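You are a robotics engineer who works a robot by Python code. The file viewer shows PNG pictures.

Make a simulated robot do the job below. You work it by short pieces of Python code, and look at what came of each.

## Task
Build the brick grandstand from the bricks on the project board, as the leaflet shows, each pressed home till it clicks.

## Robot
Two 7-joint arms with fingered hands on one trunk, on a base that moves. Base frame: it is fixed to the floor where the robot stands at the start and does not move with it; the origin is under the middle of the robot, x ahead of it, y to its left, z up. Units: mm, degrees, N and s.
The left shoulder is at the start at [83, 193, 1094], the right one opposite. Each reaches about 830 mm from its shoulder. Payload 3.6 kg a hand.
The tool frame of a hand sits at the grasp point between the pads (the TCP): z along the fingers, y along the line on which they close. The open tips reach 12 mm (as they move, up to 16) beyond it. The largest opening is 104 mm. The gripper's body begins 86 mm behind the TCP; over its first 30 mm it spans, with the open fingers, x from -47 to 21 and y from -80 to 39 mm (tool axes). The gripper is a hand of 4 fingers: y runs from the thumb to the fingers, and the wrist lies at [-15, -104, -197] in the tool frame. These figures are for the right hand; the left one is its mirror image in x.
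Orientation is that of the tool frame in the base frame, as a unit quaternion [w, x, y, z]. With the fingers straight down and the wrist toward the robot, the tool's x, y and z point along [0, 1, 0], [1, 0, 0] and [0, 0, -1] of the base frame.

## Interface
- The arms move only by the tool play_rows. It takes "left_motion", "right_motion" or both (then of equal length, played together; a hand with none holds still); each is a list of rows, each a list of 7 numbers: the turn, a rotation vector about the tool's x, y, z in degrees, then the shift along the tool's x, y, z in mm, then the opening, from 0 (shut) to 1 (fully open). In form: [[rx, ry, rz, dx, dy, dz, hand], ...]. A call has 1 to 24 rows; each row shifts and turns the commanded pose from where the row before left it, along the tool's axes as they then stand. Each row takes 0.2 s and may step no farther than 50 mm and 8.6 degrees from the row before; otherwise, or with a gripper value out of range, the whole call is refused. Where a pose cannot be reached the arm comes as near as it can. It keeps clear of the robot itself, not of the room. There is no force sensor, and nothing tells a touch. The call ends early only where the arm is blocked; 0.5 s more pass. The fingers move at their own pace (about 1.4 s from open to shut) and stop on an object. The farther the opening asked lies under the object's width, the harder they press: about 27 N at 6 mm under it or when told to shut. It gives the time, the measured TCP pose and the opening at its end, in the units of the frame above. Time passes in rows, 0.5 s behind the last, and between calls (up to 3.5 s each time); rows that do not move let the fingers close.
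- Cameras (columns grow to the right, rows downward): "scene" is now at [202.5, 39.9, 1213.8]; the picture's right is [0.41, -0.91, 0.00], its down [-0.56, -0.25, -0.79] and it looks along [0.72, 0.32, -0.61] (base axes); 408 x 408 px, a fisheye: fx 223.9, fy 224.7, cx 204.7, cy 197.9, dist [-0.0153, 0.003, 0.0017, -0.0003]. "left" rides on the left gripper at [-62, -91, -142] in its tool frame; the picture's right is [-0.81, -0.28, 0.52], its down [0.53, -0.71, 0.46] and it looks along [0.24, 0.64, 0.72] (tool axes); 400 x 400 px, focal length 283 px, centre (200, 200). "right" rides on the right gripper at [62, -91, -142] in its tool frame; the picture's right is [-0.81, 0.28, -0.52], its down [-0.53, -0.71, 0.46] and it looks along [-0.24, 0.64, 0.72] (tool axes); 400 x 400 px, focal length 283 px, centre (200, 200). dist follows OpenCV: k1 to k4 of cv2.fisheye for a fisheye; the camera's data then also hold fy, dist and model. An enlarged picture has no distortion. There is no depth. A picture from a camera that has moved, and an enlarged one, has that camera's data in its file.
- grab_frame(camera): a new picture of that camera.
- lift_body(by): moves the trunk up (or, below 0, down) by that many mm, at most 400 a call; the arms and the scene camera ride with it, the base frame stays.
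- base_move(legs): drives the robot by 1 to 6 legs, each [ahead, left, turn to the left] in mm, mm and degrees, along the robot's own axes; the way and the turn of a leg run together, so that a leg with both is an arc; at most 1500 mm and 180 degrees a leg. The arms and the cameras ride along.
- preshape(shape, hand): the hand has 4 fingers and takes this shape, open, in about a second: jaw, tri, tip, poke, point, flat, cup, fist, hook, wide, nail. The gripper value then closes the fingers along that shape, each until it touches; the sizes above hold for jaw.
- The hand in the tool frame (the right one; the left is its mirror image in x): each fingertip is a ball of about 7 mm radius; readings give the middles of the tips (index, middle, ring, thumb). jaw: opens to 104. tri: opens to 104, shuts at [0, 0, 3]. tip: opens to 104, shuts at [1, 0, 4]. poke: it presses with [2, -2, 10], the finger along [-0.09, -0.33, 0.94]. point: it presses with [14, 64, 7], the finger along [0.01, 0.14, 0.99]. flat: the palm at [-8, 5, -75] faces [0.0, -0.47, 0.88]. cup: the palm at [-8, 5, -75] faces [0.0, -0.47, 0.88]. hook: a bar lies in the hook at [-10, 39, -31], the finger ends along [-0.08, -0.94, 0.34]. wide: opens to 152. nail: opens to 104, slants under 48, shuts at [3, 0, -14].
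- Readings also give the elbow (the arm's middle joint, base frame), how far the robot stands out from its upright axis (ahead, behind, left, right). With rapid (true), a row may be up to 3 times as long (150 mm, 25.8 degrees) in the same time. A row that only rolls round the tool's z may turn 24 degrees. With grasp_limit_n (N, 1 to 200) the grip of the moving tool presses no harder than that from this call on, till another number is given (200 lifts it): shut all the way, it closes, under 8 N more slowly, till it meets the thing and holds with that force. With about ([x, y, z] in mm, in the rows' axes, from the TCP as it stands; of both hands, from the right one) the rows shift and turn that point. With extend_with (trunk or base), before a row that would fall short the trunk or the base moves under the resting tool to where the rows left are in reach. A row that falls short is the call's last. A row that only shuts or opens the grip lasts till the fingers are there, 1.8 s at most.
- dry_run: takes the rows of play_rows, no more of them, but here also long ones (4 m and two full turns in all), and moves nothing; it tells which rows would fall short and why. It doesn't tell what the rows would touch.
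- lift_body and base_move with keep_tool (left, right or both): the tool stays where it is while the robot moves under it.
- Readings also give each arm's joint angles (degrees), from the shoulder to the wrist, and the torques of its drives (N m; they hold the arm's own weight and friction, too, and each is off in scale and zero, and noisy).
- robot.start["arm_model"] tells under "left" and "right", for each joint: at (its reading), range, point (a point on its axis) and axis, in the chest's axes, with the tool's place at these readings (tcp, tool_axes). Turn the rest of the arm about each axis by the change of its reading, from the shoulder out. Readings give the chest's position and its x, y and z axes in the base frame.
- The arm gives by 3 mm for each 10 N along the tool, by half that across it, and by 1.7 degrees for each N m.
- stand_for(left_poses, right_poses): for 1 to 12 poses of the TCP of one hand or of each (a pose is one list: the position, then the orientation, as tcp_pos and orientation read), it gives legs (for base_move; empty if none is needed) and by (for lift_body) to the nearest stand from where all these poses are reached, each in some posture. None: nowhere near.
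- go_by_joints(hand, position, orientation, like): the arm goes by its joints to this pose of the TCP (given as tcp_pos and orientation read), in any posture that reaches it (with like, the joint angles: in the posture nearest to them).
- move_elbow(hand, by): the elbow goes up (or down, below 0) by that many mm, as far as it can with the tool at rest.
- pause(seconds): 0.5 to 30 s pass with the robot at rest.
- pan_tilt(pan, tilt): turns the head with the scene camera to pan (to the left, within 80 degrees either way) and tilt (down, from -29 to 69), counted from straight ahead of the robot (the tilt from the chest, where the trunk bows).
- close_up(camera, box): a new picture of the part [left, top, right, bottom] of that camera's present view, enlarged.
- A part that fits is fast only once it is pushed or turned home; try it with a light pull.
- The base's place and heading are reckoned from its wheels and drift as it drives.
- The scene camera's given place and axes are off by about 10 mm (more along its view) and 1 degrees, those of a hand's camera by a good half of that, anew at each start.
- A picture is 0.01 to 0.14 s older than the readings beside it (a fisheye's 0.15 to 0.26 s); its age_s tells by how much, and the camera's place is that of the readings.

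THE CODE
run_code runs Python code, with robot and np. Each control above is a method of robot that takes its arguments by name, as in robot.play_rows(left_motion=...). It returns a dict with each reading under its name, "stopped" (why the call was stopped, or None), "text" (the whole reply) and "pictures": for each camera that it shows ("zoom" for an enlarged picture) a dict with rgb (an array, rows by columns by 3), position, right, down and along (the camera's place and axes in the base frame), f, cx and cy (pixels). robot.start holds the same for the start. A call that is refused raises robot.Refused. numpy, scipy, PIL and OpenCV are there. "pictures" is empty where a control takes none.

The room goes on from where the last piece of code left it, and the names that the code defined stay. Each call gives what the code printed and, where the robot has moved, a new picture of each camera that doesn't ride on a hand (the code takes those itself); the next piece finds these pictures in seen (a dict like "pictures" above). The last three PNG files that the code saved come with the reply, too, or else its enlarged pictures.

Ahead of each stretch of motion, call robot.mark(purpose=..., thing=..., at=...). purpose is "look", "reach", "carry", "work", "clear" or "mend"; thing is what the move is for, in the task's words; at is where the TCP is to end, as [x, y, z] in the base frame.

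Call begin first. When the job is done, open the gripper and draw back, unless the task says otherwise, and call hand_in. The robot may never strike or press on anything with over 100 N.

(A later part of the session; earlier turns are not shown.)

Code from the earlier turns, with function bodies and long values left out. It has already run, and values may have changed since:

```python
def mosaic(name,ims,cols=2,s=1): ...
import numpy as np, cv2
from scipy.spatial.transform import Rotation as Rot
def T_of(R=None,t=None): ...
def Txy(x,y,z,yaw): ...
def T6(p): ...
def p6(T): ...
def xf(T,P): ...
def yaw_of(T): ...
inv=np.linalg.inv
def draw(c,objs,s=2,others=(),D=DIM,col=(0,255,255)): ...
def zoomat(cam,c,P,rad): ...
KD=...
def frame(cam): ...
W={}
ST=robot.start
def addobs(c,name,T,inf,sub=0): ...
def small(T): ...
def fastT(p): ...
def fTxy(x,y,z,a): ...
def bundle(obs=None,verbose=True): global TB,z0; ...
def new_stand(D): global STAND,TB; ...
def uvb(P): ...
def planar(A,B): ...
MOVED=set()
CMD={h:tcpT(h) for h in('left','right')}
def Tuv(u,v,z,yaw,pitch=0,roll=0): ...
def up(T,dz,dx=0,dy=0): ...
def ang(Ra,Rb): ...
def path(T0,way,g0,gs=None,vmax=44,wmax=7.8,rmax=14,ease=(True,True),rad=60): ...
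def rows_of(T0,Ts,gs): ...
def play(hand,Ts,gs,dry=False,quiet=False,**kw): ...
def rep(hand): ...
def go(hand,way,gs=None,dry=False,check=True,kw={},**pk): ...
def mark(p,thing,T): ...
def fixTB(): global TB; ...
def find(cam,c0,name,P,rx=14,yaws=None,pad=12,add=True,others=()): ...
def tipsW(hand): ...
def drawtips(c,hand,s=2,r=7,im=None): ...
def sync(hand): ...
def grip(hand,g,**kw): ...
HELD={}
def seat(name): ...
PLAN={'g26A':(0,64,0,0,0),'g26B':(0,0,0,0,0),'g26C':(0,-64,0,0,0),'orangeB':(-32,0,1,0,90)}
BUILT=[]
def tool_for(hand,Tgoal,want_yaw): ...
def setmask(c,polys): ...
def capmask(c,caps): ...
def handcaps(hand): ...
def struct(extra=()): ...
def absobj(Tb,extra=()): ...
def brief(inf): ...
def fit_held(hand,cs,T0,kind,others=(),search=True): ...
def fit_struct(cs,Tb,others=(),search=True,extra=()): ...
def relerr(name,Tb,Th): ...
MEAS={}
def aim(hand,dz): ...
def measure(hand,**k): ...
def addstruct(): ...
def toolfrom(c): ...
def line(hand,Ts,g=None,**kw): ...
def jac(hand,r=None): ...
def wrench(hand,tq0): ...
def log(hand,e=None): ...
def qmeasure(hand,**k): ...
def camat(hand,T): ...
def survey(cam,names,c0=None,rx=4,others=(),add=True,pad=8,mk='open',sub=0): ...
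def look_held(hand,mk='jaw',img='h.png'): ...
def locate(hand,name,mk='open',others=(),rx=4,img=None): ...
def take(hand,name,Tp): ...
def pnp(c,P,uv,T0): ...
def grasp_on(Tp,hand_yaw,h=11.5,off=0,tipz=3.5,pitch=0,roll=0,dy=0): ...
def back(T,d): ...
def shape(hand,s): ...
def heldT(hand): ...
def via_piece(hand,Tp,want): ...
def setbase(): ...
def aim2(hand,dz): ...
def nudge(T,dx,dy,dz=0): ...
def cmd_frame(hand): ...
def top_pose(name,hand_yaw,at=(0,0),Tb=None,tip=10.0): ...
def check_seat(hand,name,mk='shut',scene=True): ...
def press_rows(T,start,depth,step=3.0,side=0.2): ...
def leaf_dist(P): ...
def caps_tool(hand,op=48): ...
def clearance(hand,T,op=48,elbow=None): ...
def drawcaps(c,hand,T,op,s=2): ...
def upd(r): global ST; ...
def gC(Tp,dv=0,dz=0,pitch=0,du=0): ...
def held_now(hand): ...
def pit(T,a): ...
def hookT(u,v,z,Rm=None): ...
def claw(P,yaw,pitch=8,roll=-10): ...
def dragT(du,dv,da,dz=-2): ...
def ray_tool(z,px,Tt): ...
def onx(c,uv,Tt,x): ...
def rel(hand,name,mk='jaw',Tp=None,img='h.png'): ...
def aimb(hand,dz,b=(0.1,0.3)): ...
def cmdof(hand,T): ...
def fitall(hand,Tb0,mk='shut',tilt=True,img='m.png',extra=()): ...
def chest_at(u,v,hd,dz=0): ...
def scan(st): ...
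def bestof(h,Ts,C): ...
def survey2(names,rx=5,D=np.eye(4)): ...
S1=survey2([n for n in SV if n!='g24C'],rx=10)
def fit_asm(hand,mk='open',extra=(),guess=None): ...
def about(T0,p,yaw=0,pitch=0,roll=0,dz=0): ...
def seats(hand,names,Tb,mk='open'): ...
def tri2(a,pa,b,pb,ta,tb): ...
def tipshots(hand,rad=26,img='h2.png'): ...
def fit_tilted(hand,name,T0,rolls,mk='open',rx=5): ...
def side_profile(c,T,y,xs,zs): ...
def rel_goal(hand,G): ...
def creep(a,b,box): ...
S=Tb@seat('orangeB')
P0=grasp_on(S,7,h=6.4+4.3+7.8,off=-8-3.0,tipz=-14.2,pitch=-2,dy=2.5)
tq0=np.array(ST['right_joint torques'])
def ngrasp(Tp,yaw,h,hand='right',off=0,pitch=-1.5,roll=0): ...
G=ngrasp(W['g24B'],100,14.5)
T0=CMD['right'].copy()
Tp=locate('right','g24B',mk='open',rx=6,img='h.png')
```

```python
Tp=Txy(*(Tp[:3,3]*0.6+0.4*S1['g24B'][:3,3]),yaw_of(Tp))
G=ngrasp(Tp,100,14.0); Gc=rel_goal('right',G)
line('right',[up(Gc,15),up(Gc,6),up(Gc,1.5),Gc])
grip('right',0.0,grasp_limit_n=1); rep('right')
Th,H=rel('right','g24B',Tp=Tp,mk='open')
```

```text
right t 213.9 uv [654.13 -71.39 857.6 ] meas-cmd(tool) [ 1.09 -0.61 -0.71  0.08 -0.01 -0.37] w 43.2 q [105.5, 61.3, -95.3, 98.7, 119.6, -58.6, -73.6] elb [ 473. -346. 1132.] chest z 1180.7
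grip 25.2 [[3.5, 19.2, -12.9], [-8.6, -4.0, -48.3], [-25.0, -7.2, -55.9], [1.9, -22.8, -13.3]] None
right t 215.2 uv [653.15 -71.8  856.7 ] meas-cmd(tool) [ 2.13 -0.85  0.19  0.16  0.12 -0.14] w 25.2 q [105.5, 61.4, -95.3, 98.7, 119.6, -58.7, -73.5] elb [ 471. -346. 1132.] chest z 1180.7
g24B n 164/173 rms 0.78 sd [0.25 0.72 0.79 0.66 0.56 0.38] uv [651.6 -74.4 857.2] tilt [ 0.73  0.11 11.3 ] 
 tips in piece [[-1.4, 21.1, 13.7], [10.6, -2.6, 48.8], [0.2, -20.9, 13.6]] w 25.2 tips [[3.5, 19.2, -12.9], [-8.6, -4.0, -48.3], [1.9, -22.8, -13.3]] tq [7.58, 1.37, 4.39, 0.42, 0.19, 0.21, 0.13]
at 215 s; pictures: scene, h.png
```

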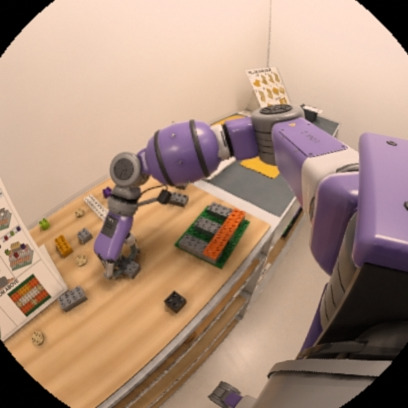

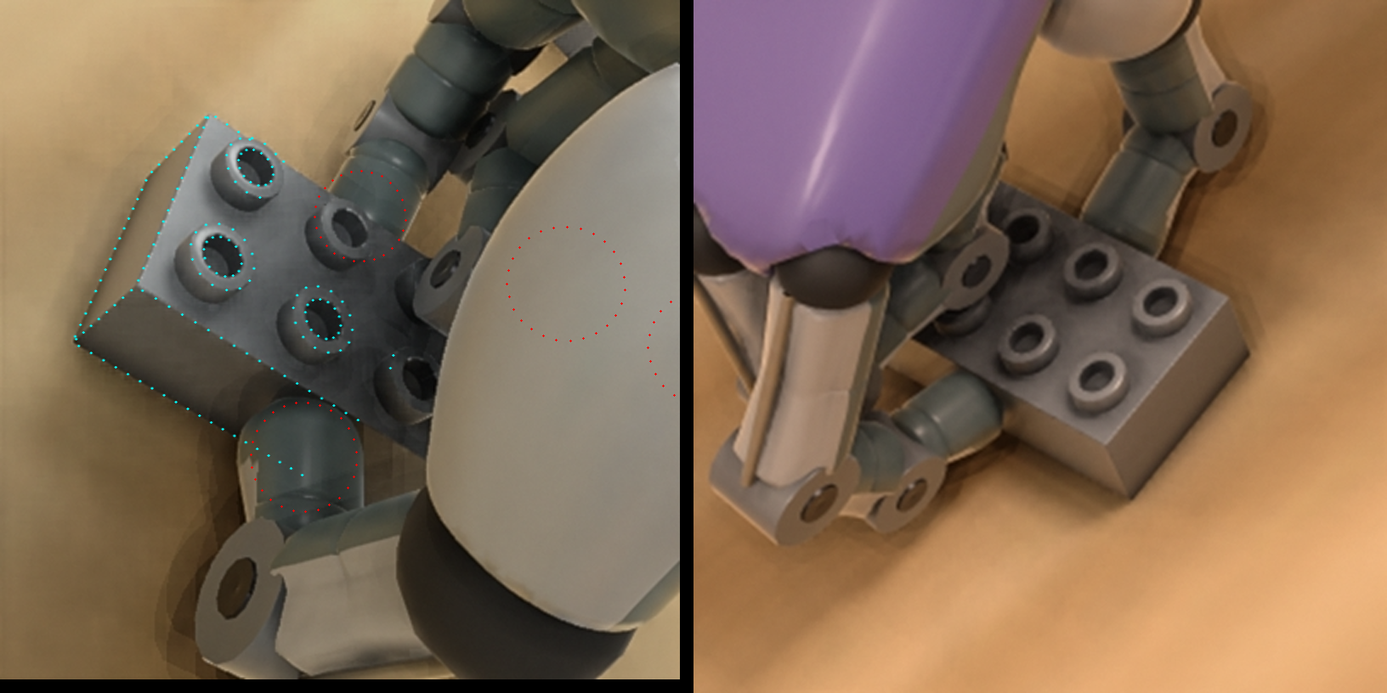

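```python
import inspect
cs=frame('scene'); c0=frame('right')
z1=zoomat('right',c0,Th[:3,3]+[0,0,10],60)
z2=zoomat('scene',cs,Th[:3,3]+[0,0,10],260)
mosaic('a.png',[cv2.resize(cs['rgb'],(816,816)),cv2.resize(z2['rgb'],(816,816)),cv2.resize(c0['rgb'],(816,816)),draw(z1,[(KD['g24B'],Th)],2)],2,0.9)
print(p6(H))
```

```text
[   2.08   -2.07    0.52   -0.01 -179.92   -1.16]
at 215 s; pictures: a.png
```

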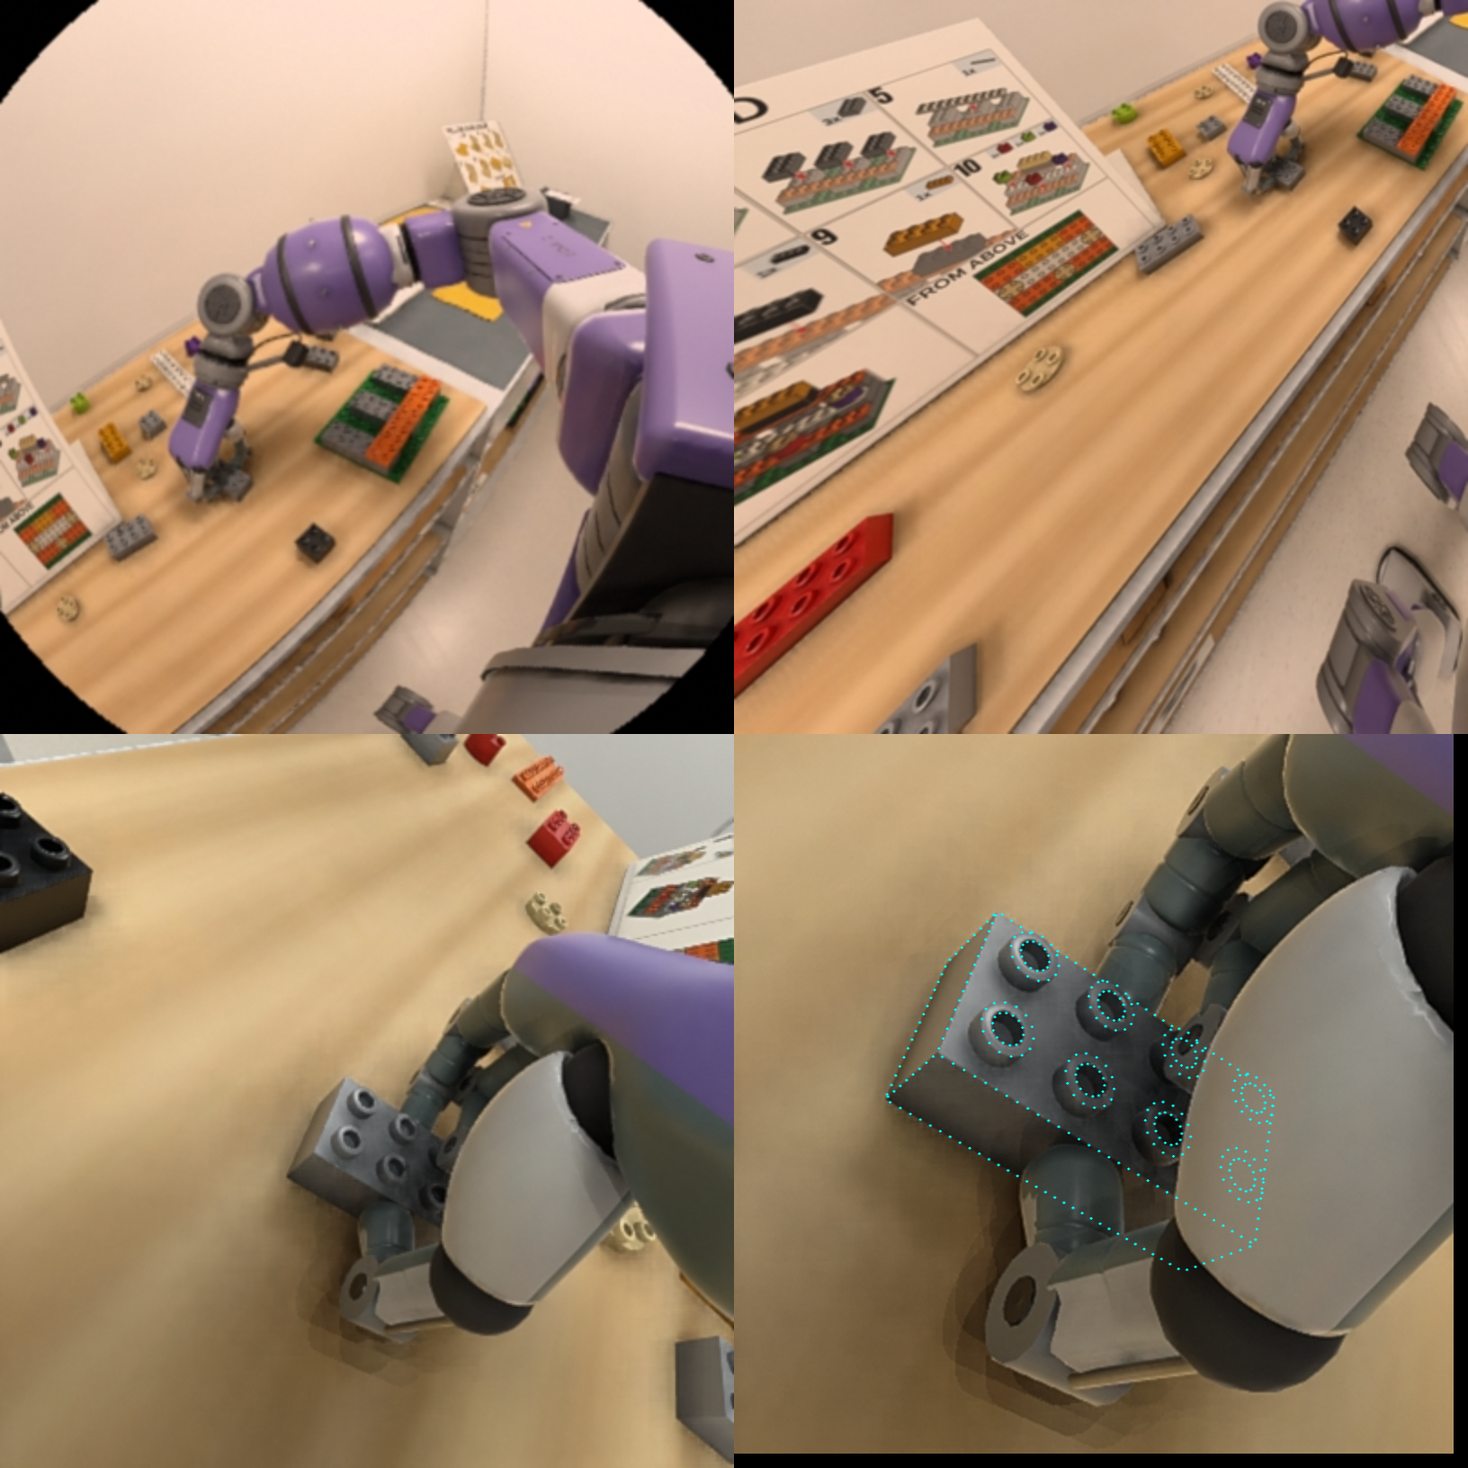

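```python
HELD['right']=('g24B',H); MOVED.add('g24B')
S=W['base']@seat('g24B'); Tg=tool_for('right',S,97)
mark('carry','grey 2x4 brick',Tg)
T0=CMD['right'].copy()
line('right',[up(T0,d) for d in (2,6,13,22)])
Th,H2=rel('right','g24B','open'); print(p6(inv(H)@H2))
```

```text
right t 216.5 uv [654.29 -71.24 878.1 ] meas-cmd(tool) [ 0.91 -0.53  0.79  0.16  0.12 -0.14] w 21.9 q [107.5, 62.1, -95.2, 99.9, 120.1, -60.1, -72.0] elb [ 465. -348. 1143.] chest z 1183.5
g24B n 59/175 rms 0.75 sd [0.53 1.28 2.15 1.35 1.05 0.9 ] uv [652.  -74.7 879.2] tilt [ 0.63  0.61 10.31] 
 tips in piece [[0.0, 16.6, 13.7], [10.5, -2.1, 47.8], [0.9, -19.4, 13.7]] w 21.9 tips [[2.7, 14.7, -14.2], [-7.8, -3.7, -48.5], [2.4, -21.3, -14.7]] tq [9.11, 0.67, 5.56, 0.86, 0.61, 0.13, 0.21]
[-1.06 -0.06  1.3  -0.04  0.52 -0.91]
at 217 s; pictures: scene, h.png
```

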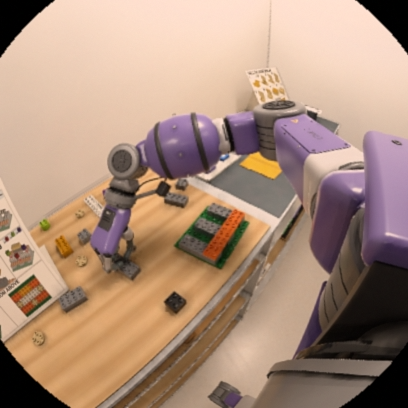

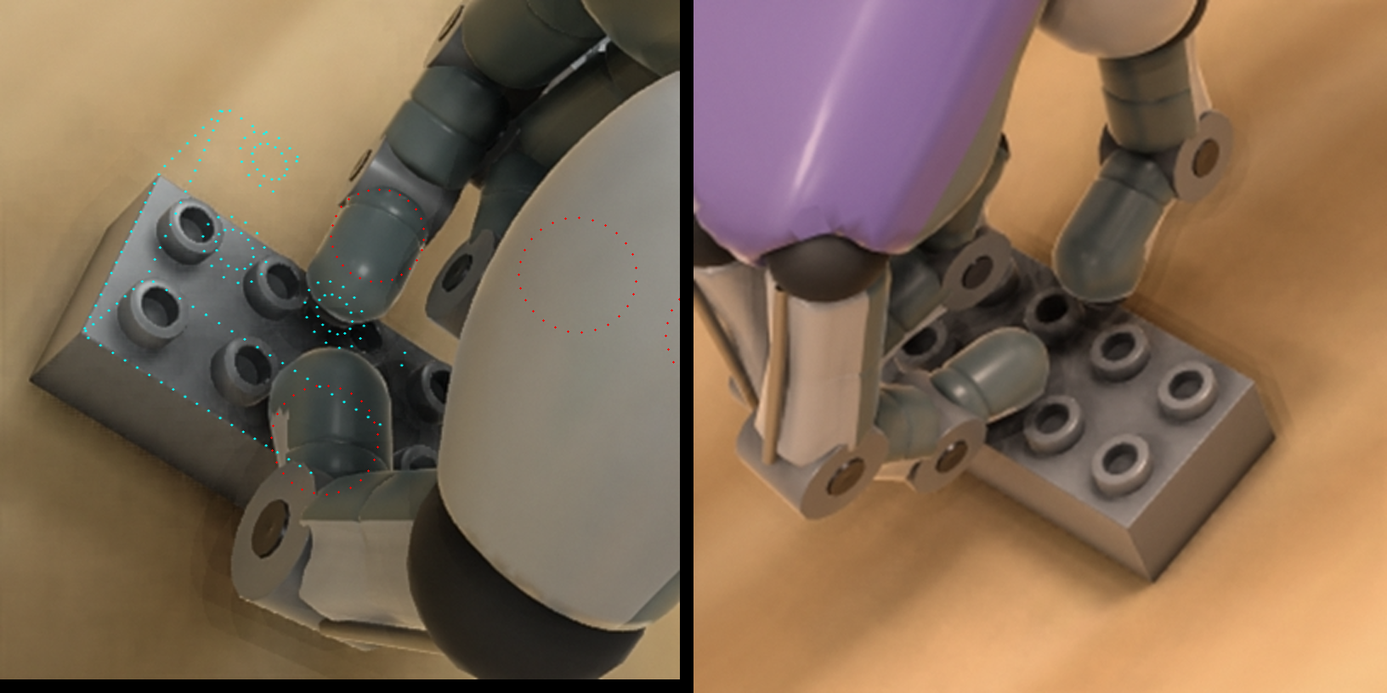

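```python
HELD.pop('right')
mark('mend','grey 2x4 brick',T0)
grip('right',0.43)
c=CMD['right'].copy()
W['g24B']=locate('right','g24B','open',img='h.png')
print(p6(inv(c)@CMD['right']))
G=ngrasp(W['g24B'],101,12.0); print(p6(inv(CMD['right'])@G))
```

```text
grip 44.3 [[1.4, 29.9, -13.4], [-8.0, -4.2, -46.4], [-25.2, -6.7, -55.3], [1.1, -29.9, -14.2]] None
g24B vs map [-2.5  -0.62 -1.39  0.    0.   -1.84] score 0.54 n 265/281 rms 0.78 sd [0.17 0.36 0.47 0.24]
[ 0.72 -1.34  0.44  0.03 -0.05 -0.1 ]
[ 0.65  0.86 23.47 -0.03  0.    1.68]
at 218 s; pictures: scene, h.png
```

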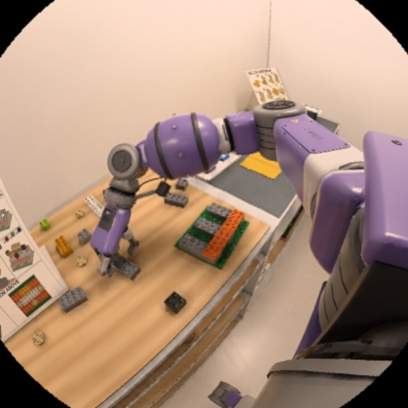

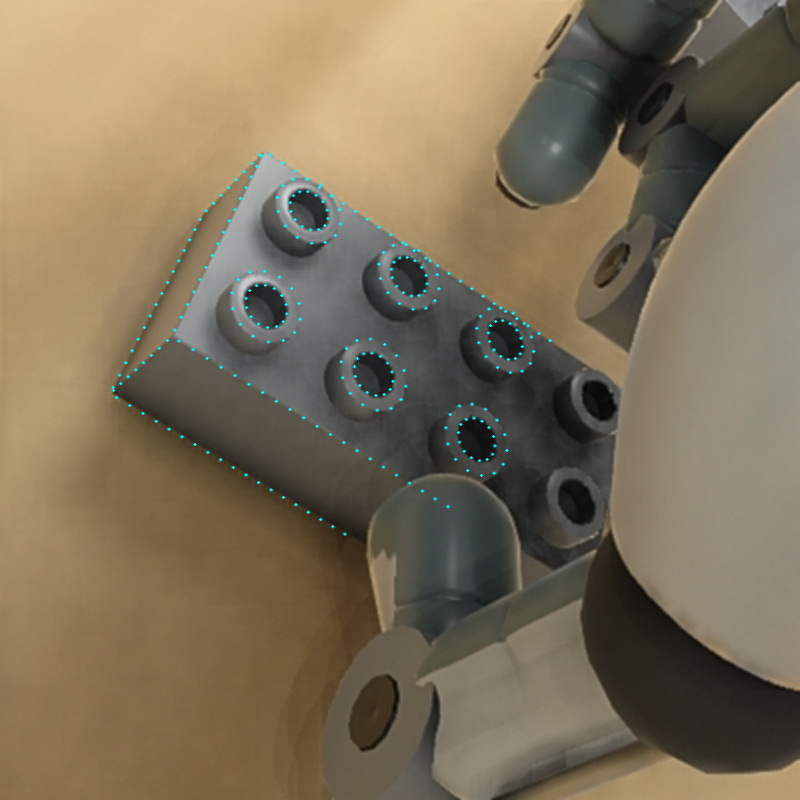

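```python
T1=up(CMD['right'],26)
go('right',[T1],[0.7],check=False)
shape('right','tri')
W['g24B']=locate('right','g24B','jaw',img='h.png')
```

```text
right t 218.9 uv [654.66 -71.68 904.6 ] meas-cmd(tool) [-0.1   0.32 -0.15  0.14  0.17 -0.04] w 69.3 q [109.8, 63.1, -93.4, 101.5, 120.6, -62.9, -69.5] elb [ 466. -350. 1150.] chest z 1183.5
tri 100.6 [[8.2, 57.2, 3.4], [-9.0, 54.2, 3.8], [-25.2, -6.7, -55.3], [0.4, -59.3, 1.4]] None
g24B vs map [-0.19 -0.19  0.58  0.    0.    0.22] score 0.52 n 241/263 rms 0.83 sd [0.19 0.43 0.66 0.28]
at 220 s; pictures: scene, h.png
```

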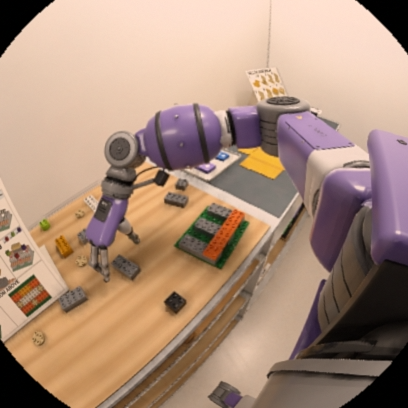

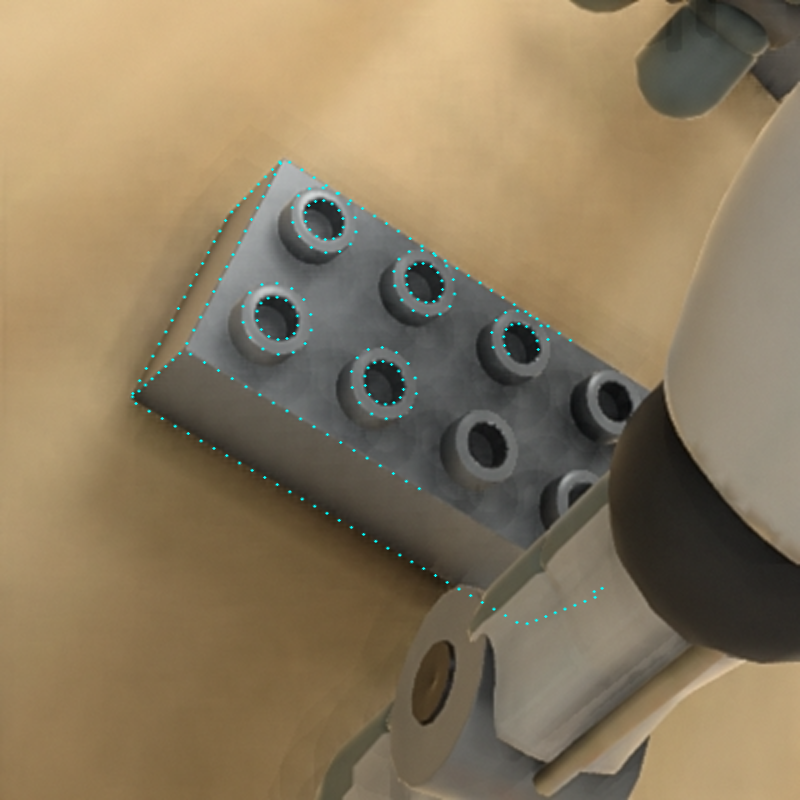

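```python
G=grasp_on(W['g24B'],101,h=12.0,off=0,tipz=3.5)
mark('reach','grey 2x4 brick',G)
go('right',[G],[0.45],vmax=12,check=False)
grip('right',0,grasp_limit_n=5)
Th,H=rel('right','g24B','jaw',Tp=W['g24B'])
```

```text
right t 221.5 uv [651.75 -72.49 873.8 ] meas-cmd(tool) [ 0.04  1.11 -0.43 -0.14  0.08  0.16] w 51.0 q [106.5, 62.5, -94.4, 101.1, 117.4, -59.1, -69.0] elb [ 464. -349. 1138.] chest z 1183.5
grip 17.7 [[9.4, 16.6, 3.5], [-9.1, 16.6, 4.6], [-24.6, -6.5, -55.4], [-0.6, -22.8, 4.1]] None
g24B n 228/233 rms 0.77 sd [0.25 0.49 0.55 0.51 0.42 0.29] uv [652.3 -74.1 858.7] tilt [0.63 0.11 8.13] 
 tips in piece [[-8.5, 19.8, 14.9], [10.0, 20.2, 13.9], [2.6, -19.4, 14.6]] w 17.7 tips [[9.4, 16.6, 3.5], [-9.1, 16.6, 4.6], [-0.6, -22.8, 4.1]] tq [7.11, 2.41, 3.01, -0.21, -0.67, -0.22, 0.11]
at 223 s; pictures: scene, h.png
```

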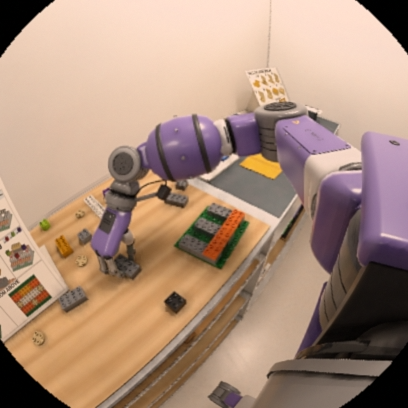

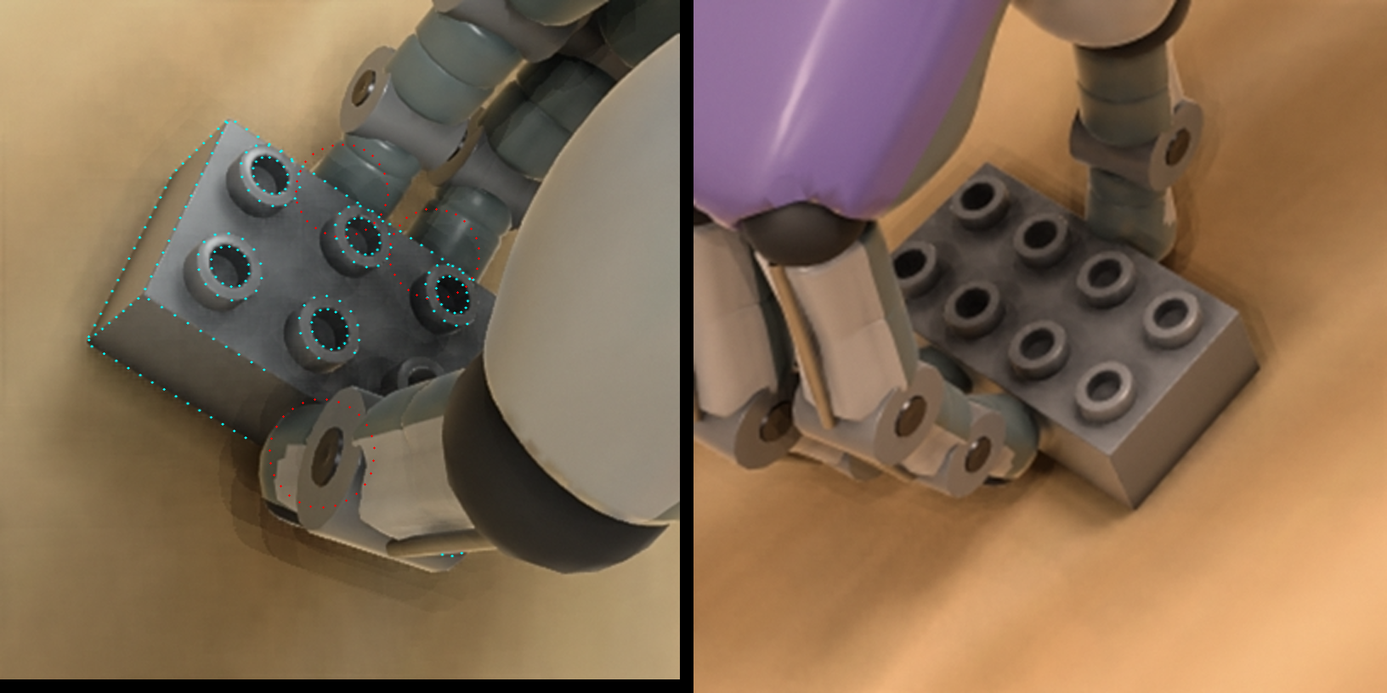

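```python
HELD['right']=('g24B',H)
S=W['base']@seat('g24B'); Tg=tool_for('right',S,97)
mark('carry','grey 2x4 brick',Tg)
T0=CMD['right'].copy()
line('right',[up(T0,d) for d in (2,6,13,23,36)])
Th,H2=rel('right','g24B','jaw'); print(p6(inv(H)@H2))
```

```text
right t 224.4 uv [652.7  -73.76 910.6 ] meas-cmd(tool) [-0.68 -0.3  -1.23 -0.03  0.11  0.05] w 16.6 q [112.4, 63.9, -95.1, 103.4, 119.4, -62.1, -66.3] elb [ 463. -353. 1154.] chest z 1182.5
g24B n 224/234 rms 0.81 sd [0.26 0.47 0.56 0.53 0.42 0.29] uv [651.5 -78.1 890.4] tilt [-0.92 -0.35  9.26] 
 tips in piece [[-7.6, 18.8, 15.2], [10.5, 18.1, 14.8], [2.3, -18.3, 15.3]] w 16.6 tips [[9.2, 14.6, 4.8], [-8.9, 13.8, 5.1], [-0.5, -22.5, 3.9]] tq [8.38, 0.18, 5.65, 0.18, 0.59, 0.17, 0.19]
[-0.1  -1.25 -1.   -1.52 -0.41  1.18]
at 224 s; pictures: scene, h.png
```

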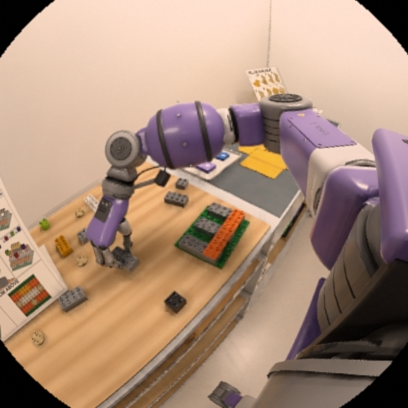

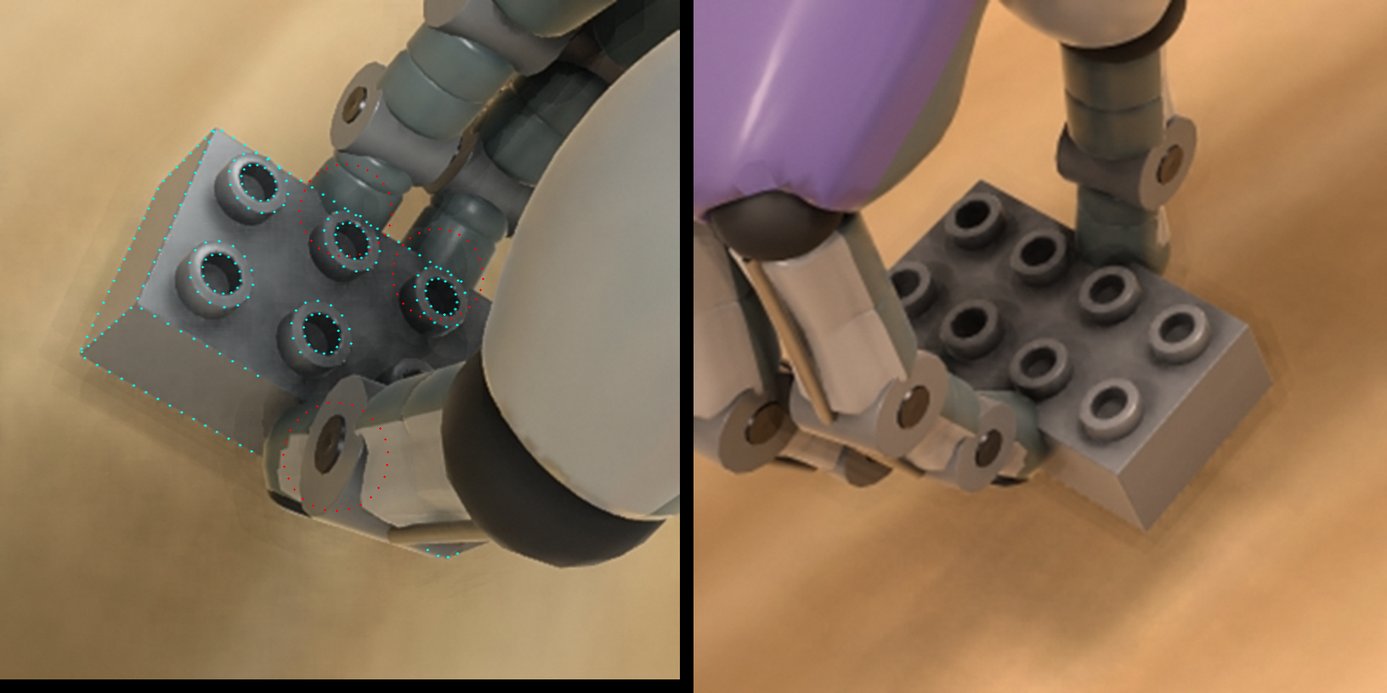

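```python
HELD['right']=('g24B',H2)
Tg=tool_for('right',S,97)
way=[up(CMD['right'],22),up(Tg,32),up(Tg,12)]
go('right',way,vmax=30,wmax=6,rad=25)
e=measure('right',mk='jaw')
```

```text
9 rows: every row is in reach
right t 226.6 uv [ 571.34 -209.53  917.2 ] meas-cmd(tool) [-0.51  0.58 -1.06  0.07 -0.07 -0.36] w 16.6 q [108.3, 90.0, -91.7, 110.1, 124.6, -71.3, -82.9] elb [ 331. -408. 1168.] chest z 1182.5
held n 440/468 rms 0.74 sd [0.2  0.36 0.42 0.4  0.34 0.24] moved in hand [-0.07 -0.18  0.11 -0.16  0.18  0.24]
struct n 1643/1727 rms 0.85 sd [0.05 0.08 0.16 0.11 0.08 0.04] vs map [-2.33 -1.26  0.24 -0.04  0.06  0.09]
ERR hand cam [ 2.99  1.31 13.15 -0.16 -0.12  0.26]
ERR scene    [ 3.09 -0.13 13.26 -0.58 -0.46  0.47] n 763/802 rms 0.75 sd [0.27 0.47 0.57 0.11 0.12 0.05] | n 164/179 rms 0.64 sd [0.64 1.1  1.42 0.65 0.53 0.42]
at 227 s; pictures: scene, m.png
```

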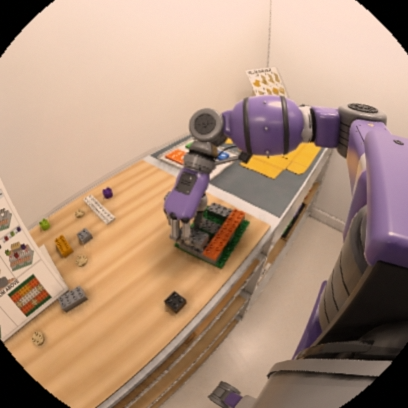

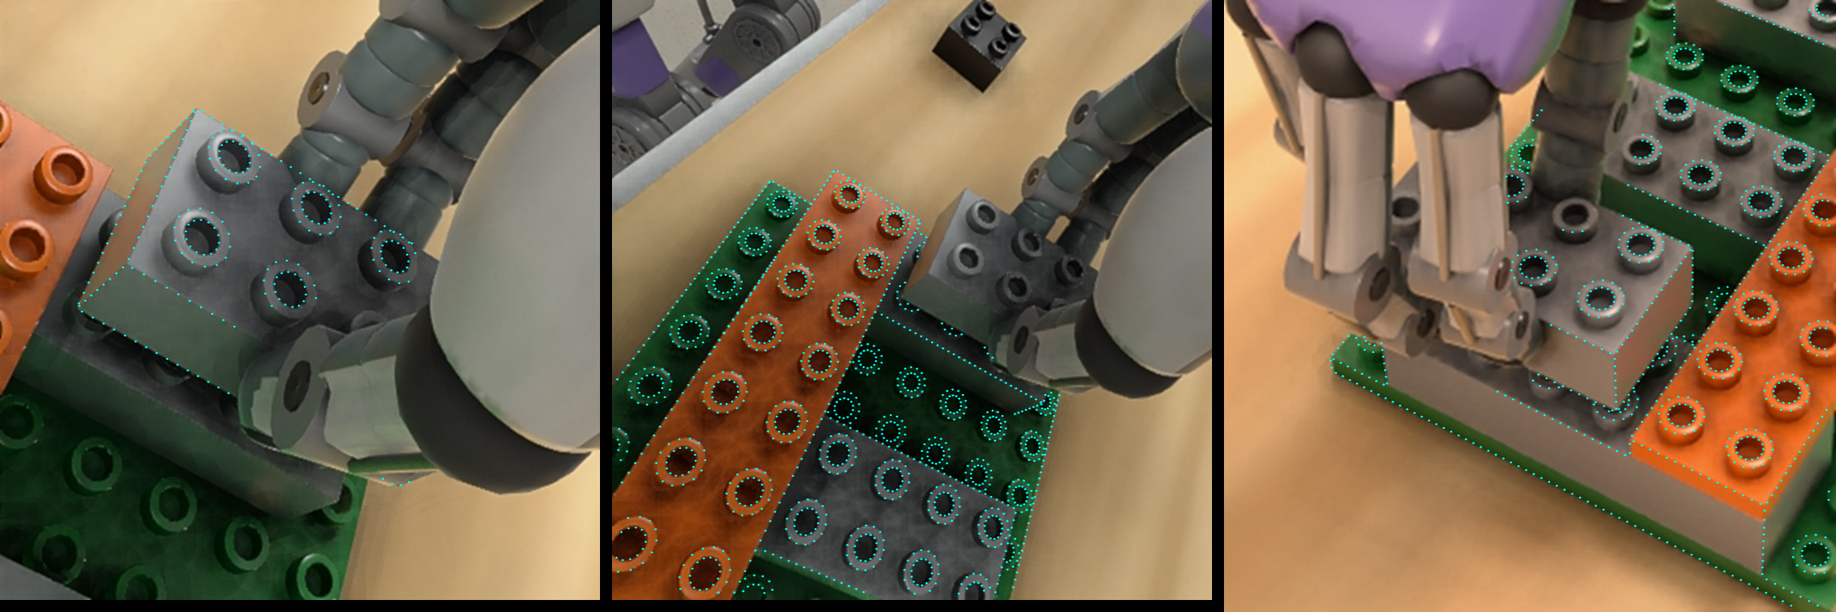

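```python
setbase()
line('right',[aimb('right',10.5,(1.2,0.7)),aimb('right',7.5,(0.4,0.4)),aimb('right',5.5,(0.3,0.3))])
e=measure('right',mk='jaw')
```

```text
right t 227.4 uv [ 567.93 -211.23  908.9 ] meas-cmd(tool) [ 0.43  0.41 -0.38  0.23 -0.2  -0.04] w 15.5 q [107.3, 90.3, -92.3, 110.1, 124.3, -69.9, -83.7] elb [ 332. -407. 1165.] chest z 1182.5
held n 454/479 rms 0.65 sd [0.19 0.35 0.4  0.38 0.32 0.22] moved in hand [-1.22 -0.35  0.06 -0.17  2.04 -1.47]
struct n 1613/1702 rms 0.85 sd [0.05 0.07 0.15 0.11 0.08 0.04] vs map [ 1.96 -1.5  -1.02  0.02  0.02  0.07]
ERR hand cam [-1.39  0.09  4.8  -0.36  1.95 -1.71]
ERR scene    [-2.15  0.22  4.91  0.03  3.31 -1.13] n 732/754 rms 0.73 sd [0.25 0.44 0.54 0.11 0.13 0.05] | n 93/182 rms 1.04 sd [0.8  1.09 1.49 1.16 0.74 0.57]
at 227 s; pictures: scene, m.png
```

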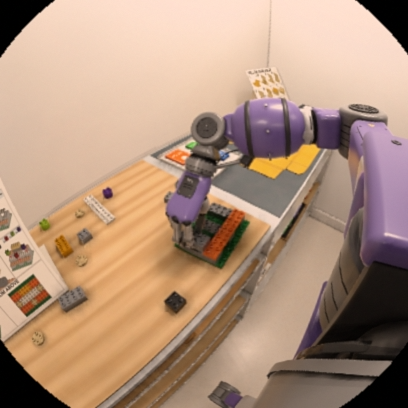

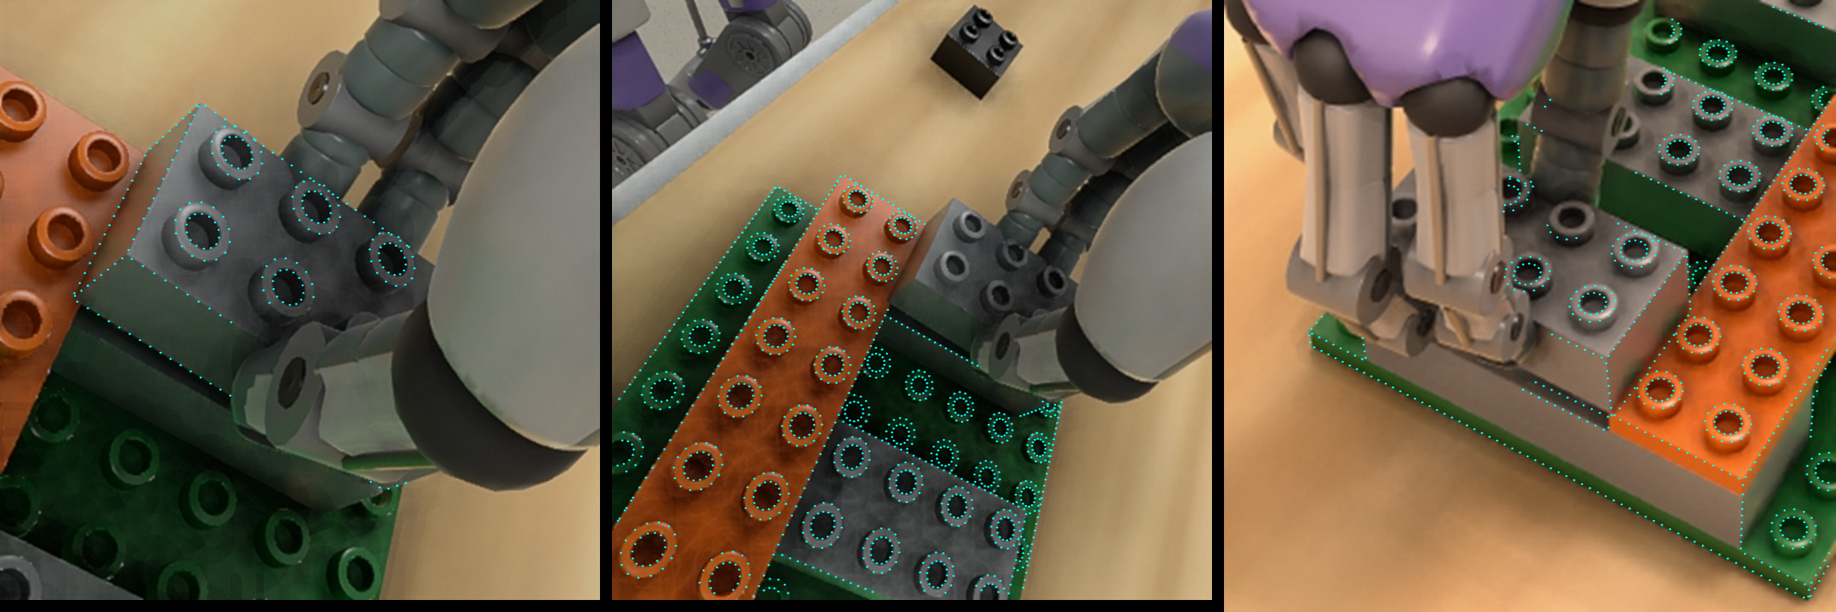

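```python
def nudge(hand,d=(0,0,0),r=(0,0,0)):
    "commanded pose shifted/turned in the base plate's axes, about the held piece's middle"
    Rb=MEAS['Tb'][:3,:3]; T=CMD[hand].copy(); c=(T@HELD[hand][1])[:3,3]
    R=Rot.from_rotvec(Rb@np.radians(r)).as_matrix()
    return T_of(R@T[:3,:3],c+R@(T[:3,3]-c)+Rb@np.array(d,float))
line('right',[nudge('right',(2.0,0,0.6),(0,-0.8,1.2))])
e=measure('right',mk='jaw')
```

```text
right t 228.0 uv [ 569.51 -210.91  910.  ] meas-cmd(tool) [ 0.43  0.47 -0.85 -0.06 -0.19  0.  ] w 15.5 q [107.3, 90.0, -92.2, 109.8, 124.9, -70.3, -85.2] elb [ 333. -410. 1164.] chest z 1182.5
held n 448/480 rms 0.69 sd [0.2  0.35 0.39 0.39 0.33 0.22] moved in hand [ 0.16  0.18 -0.17  0.17 -0.62  0.05]
struct n 1643/1742 rms 0.88 sd [0.05 0.08 0.15 0.11 0.08 0.04] vs map [ 0.77 -0.71  0.04 -0.01 -0.03  0.19]
ERR hand cam [ 0.29  1.21  5.44  0.16  0.77 -0.45]
ERR scene    [-0.25 -0.13  5.32 -0.11  0.81 -0.39] n 701/722 rms 0.74 sd [0.26 0.47 0.57 0.12 0.13 0.06] | n 147/182 rms 0.61 sd [0.74 1.24 1.49 0.92 0.6  0.46]
at 228 s; pictures: scene, m.png
```

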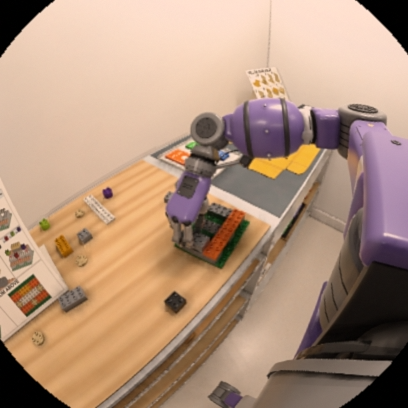

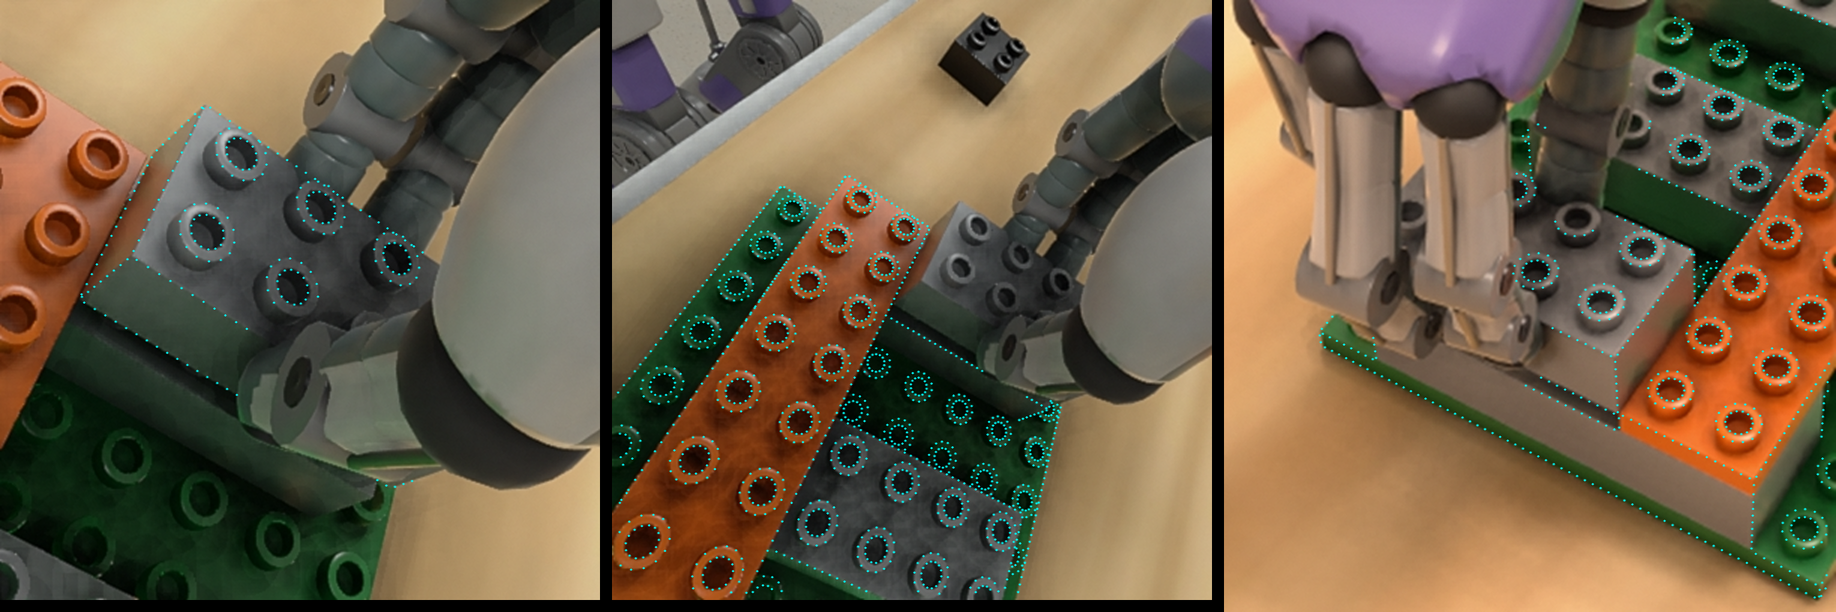

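```python
line('right',[nudge('right',(0.4,-0.7,-1.5),(0,-0.4,0.3)),nudge('right',(0.4,-0.7,-3.6),(0,-0.5,0.4))])
e=measure('right',mk='jaw'); print(ST['right_fingertips'])
```

```text
right t 228.7 uv [ 570.36 -211.52  907.5 ] meas-cmd(tool) [-0.16  0.45 -1.92  0.1  -0.36  0.16] w 14.8 q [106.9, 90.4, -92.3, 110.1, 124.5, -69.3, -85.9] elb [ 328. -412. 1165.] chest z 1182.5
held n 449/475 rms 0.70 sd [0.2  0.32 0.38 0.38 0.32 0.22] moved in hand [ 0.21  0.01 -0.    0.09  0.06  0.59]
struct n 1656/1748 rms 0.84 sd [0.05 0.07 0.15 0.11 0.08 0.04] vs map [ 0.03 -0.8  -0.51 -0.12  0.08  0.09]
ERR hand cam [ 1.27  0.33  3.25  0.14 -0.02  0.19]
ERR scene    [ 0.96 -0.08  3.46  0.8   0.94  0.62] n 756/775 rms 0.73 sd [0.25 0.46 0.56 0.11 0.13 0.05] | n 130/179 rms 0.85 sd [0.73 1.24 1.55 1.08 0.84 0.54]
[[9.2, 14.6, 4.8], [-8.1, 14.1, 4.9], [-25.1, -5.0, -65.0], [0.0, -22.1, 3.5]]
at 229 s; pictures: scene, m.png
```

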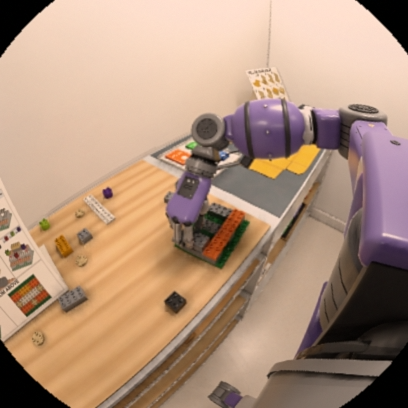

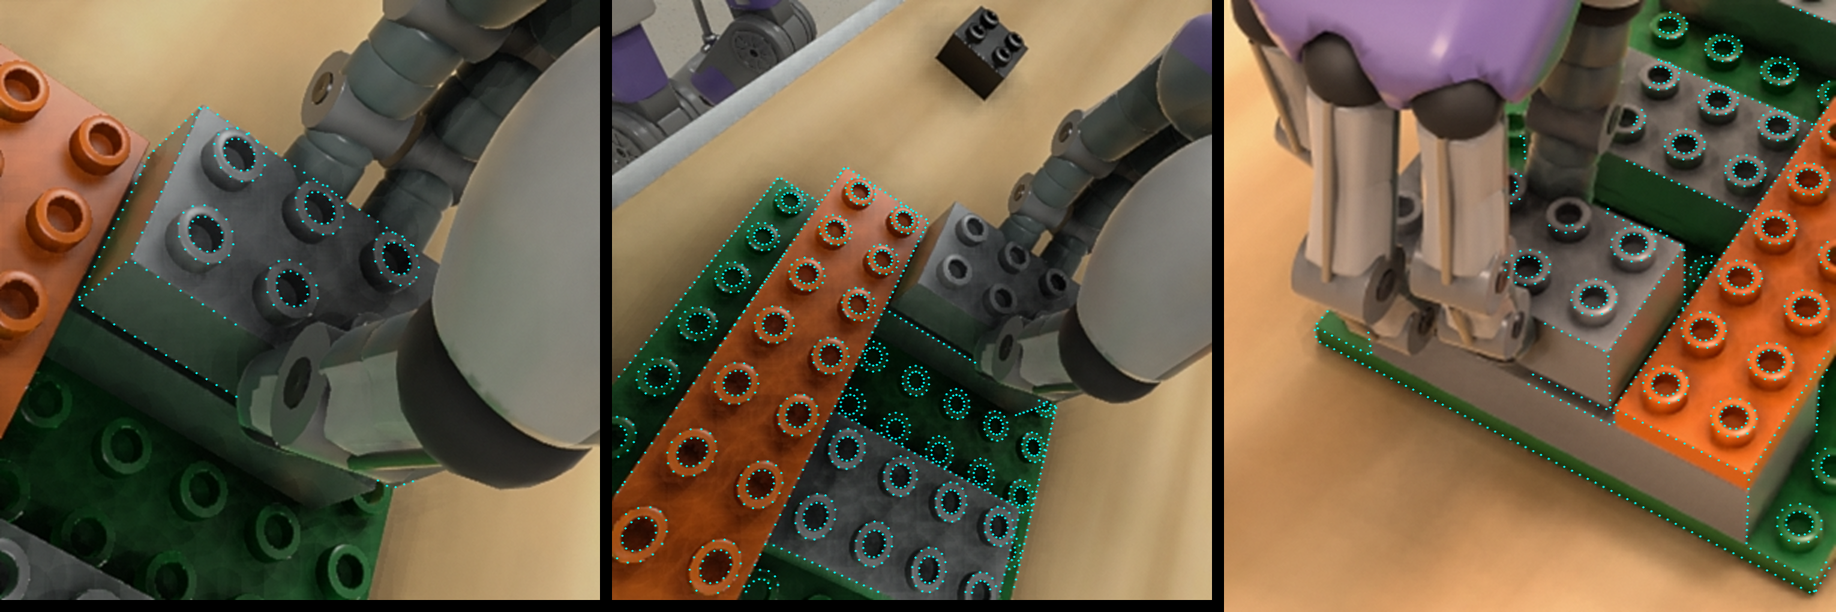

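```python
line('right',[nudge('right',(-0.9,-0.1,-0.7))])
e=measure('right',mk='jaw'); print(ST['right_fingertips'])
```

```text
right t 228.9 uv [ 570.33 -211.61  907.4 ] meas-cmd(tool) [-1.03  0.45 -2.51  0.1  -0.36  0.16] w 14.8 q [106.9, 90.4, -92.3, 110.2, 124.5, -69.3, -85.9] elb [ 328. -409. 1164.] chest z 1182.5
held n 449/475 rms 0.71 sd [0.2  0.33 0.38 0.38 0.33 0.23] moved in hand [ 0.05 -0.31  0.31 -0.25  0.12  0.03]
struct n 1650/1744 rms 0.86 sd [0.05 0.07 0.15 0.11 0.08 0.04] vs map [ 0.1  -1.16 -0.45 -0.09  0.09  0.15]
ERR hand cam [ 1.24  0.25  3.3  -0.14  0.06  0.2 ]
ERR scene    [ 1.09 -1.14  3.37 -0.73  0.19  0.3 ] n 745/766 rms 0.75 sd [0.26 0.48 0.58 0.12 0.13 0.05] | n 167/173 rms 0.71 sd [0.68 1.1  1.43 0.67 0.62 0.45]
[[9.2, 14.6, 4.8], [-8.1, 14.1, 4.9], [-25.1, -5.0, -65.0], [0.0, -22.1, 3.5]]
at 229 s; pictures: scene, m.png
```

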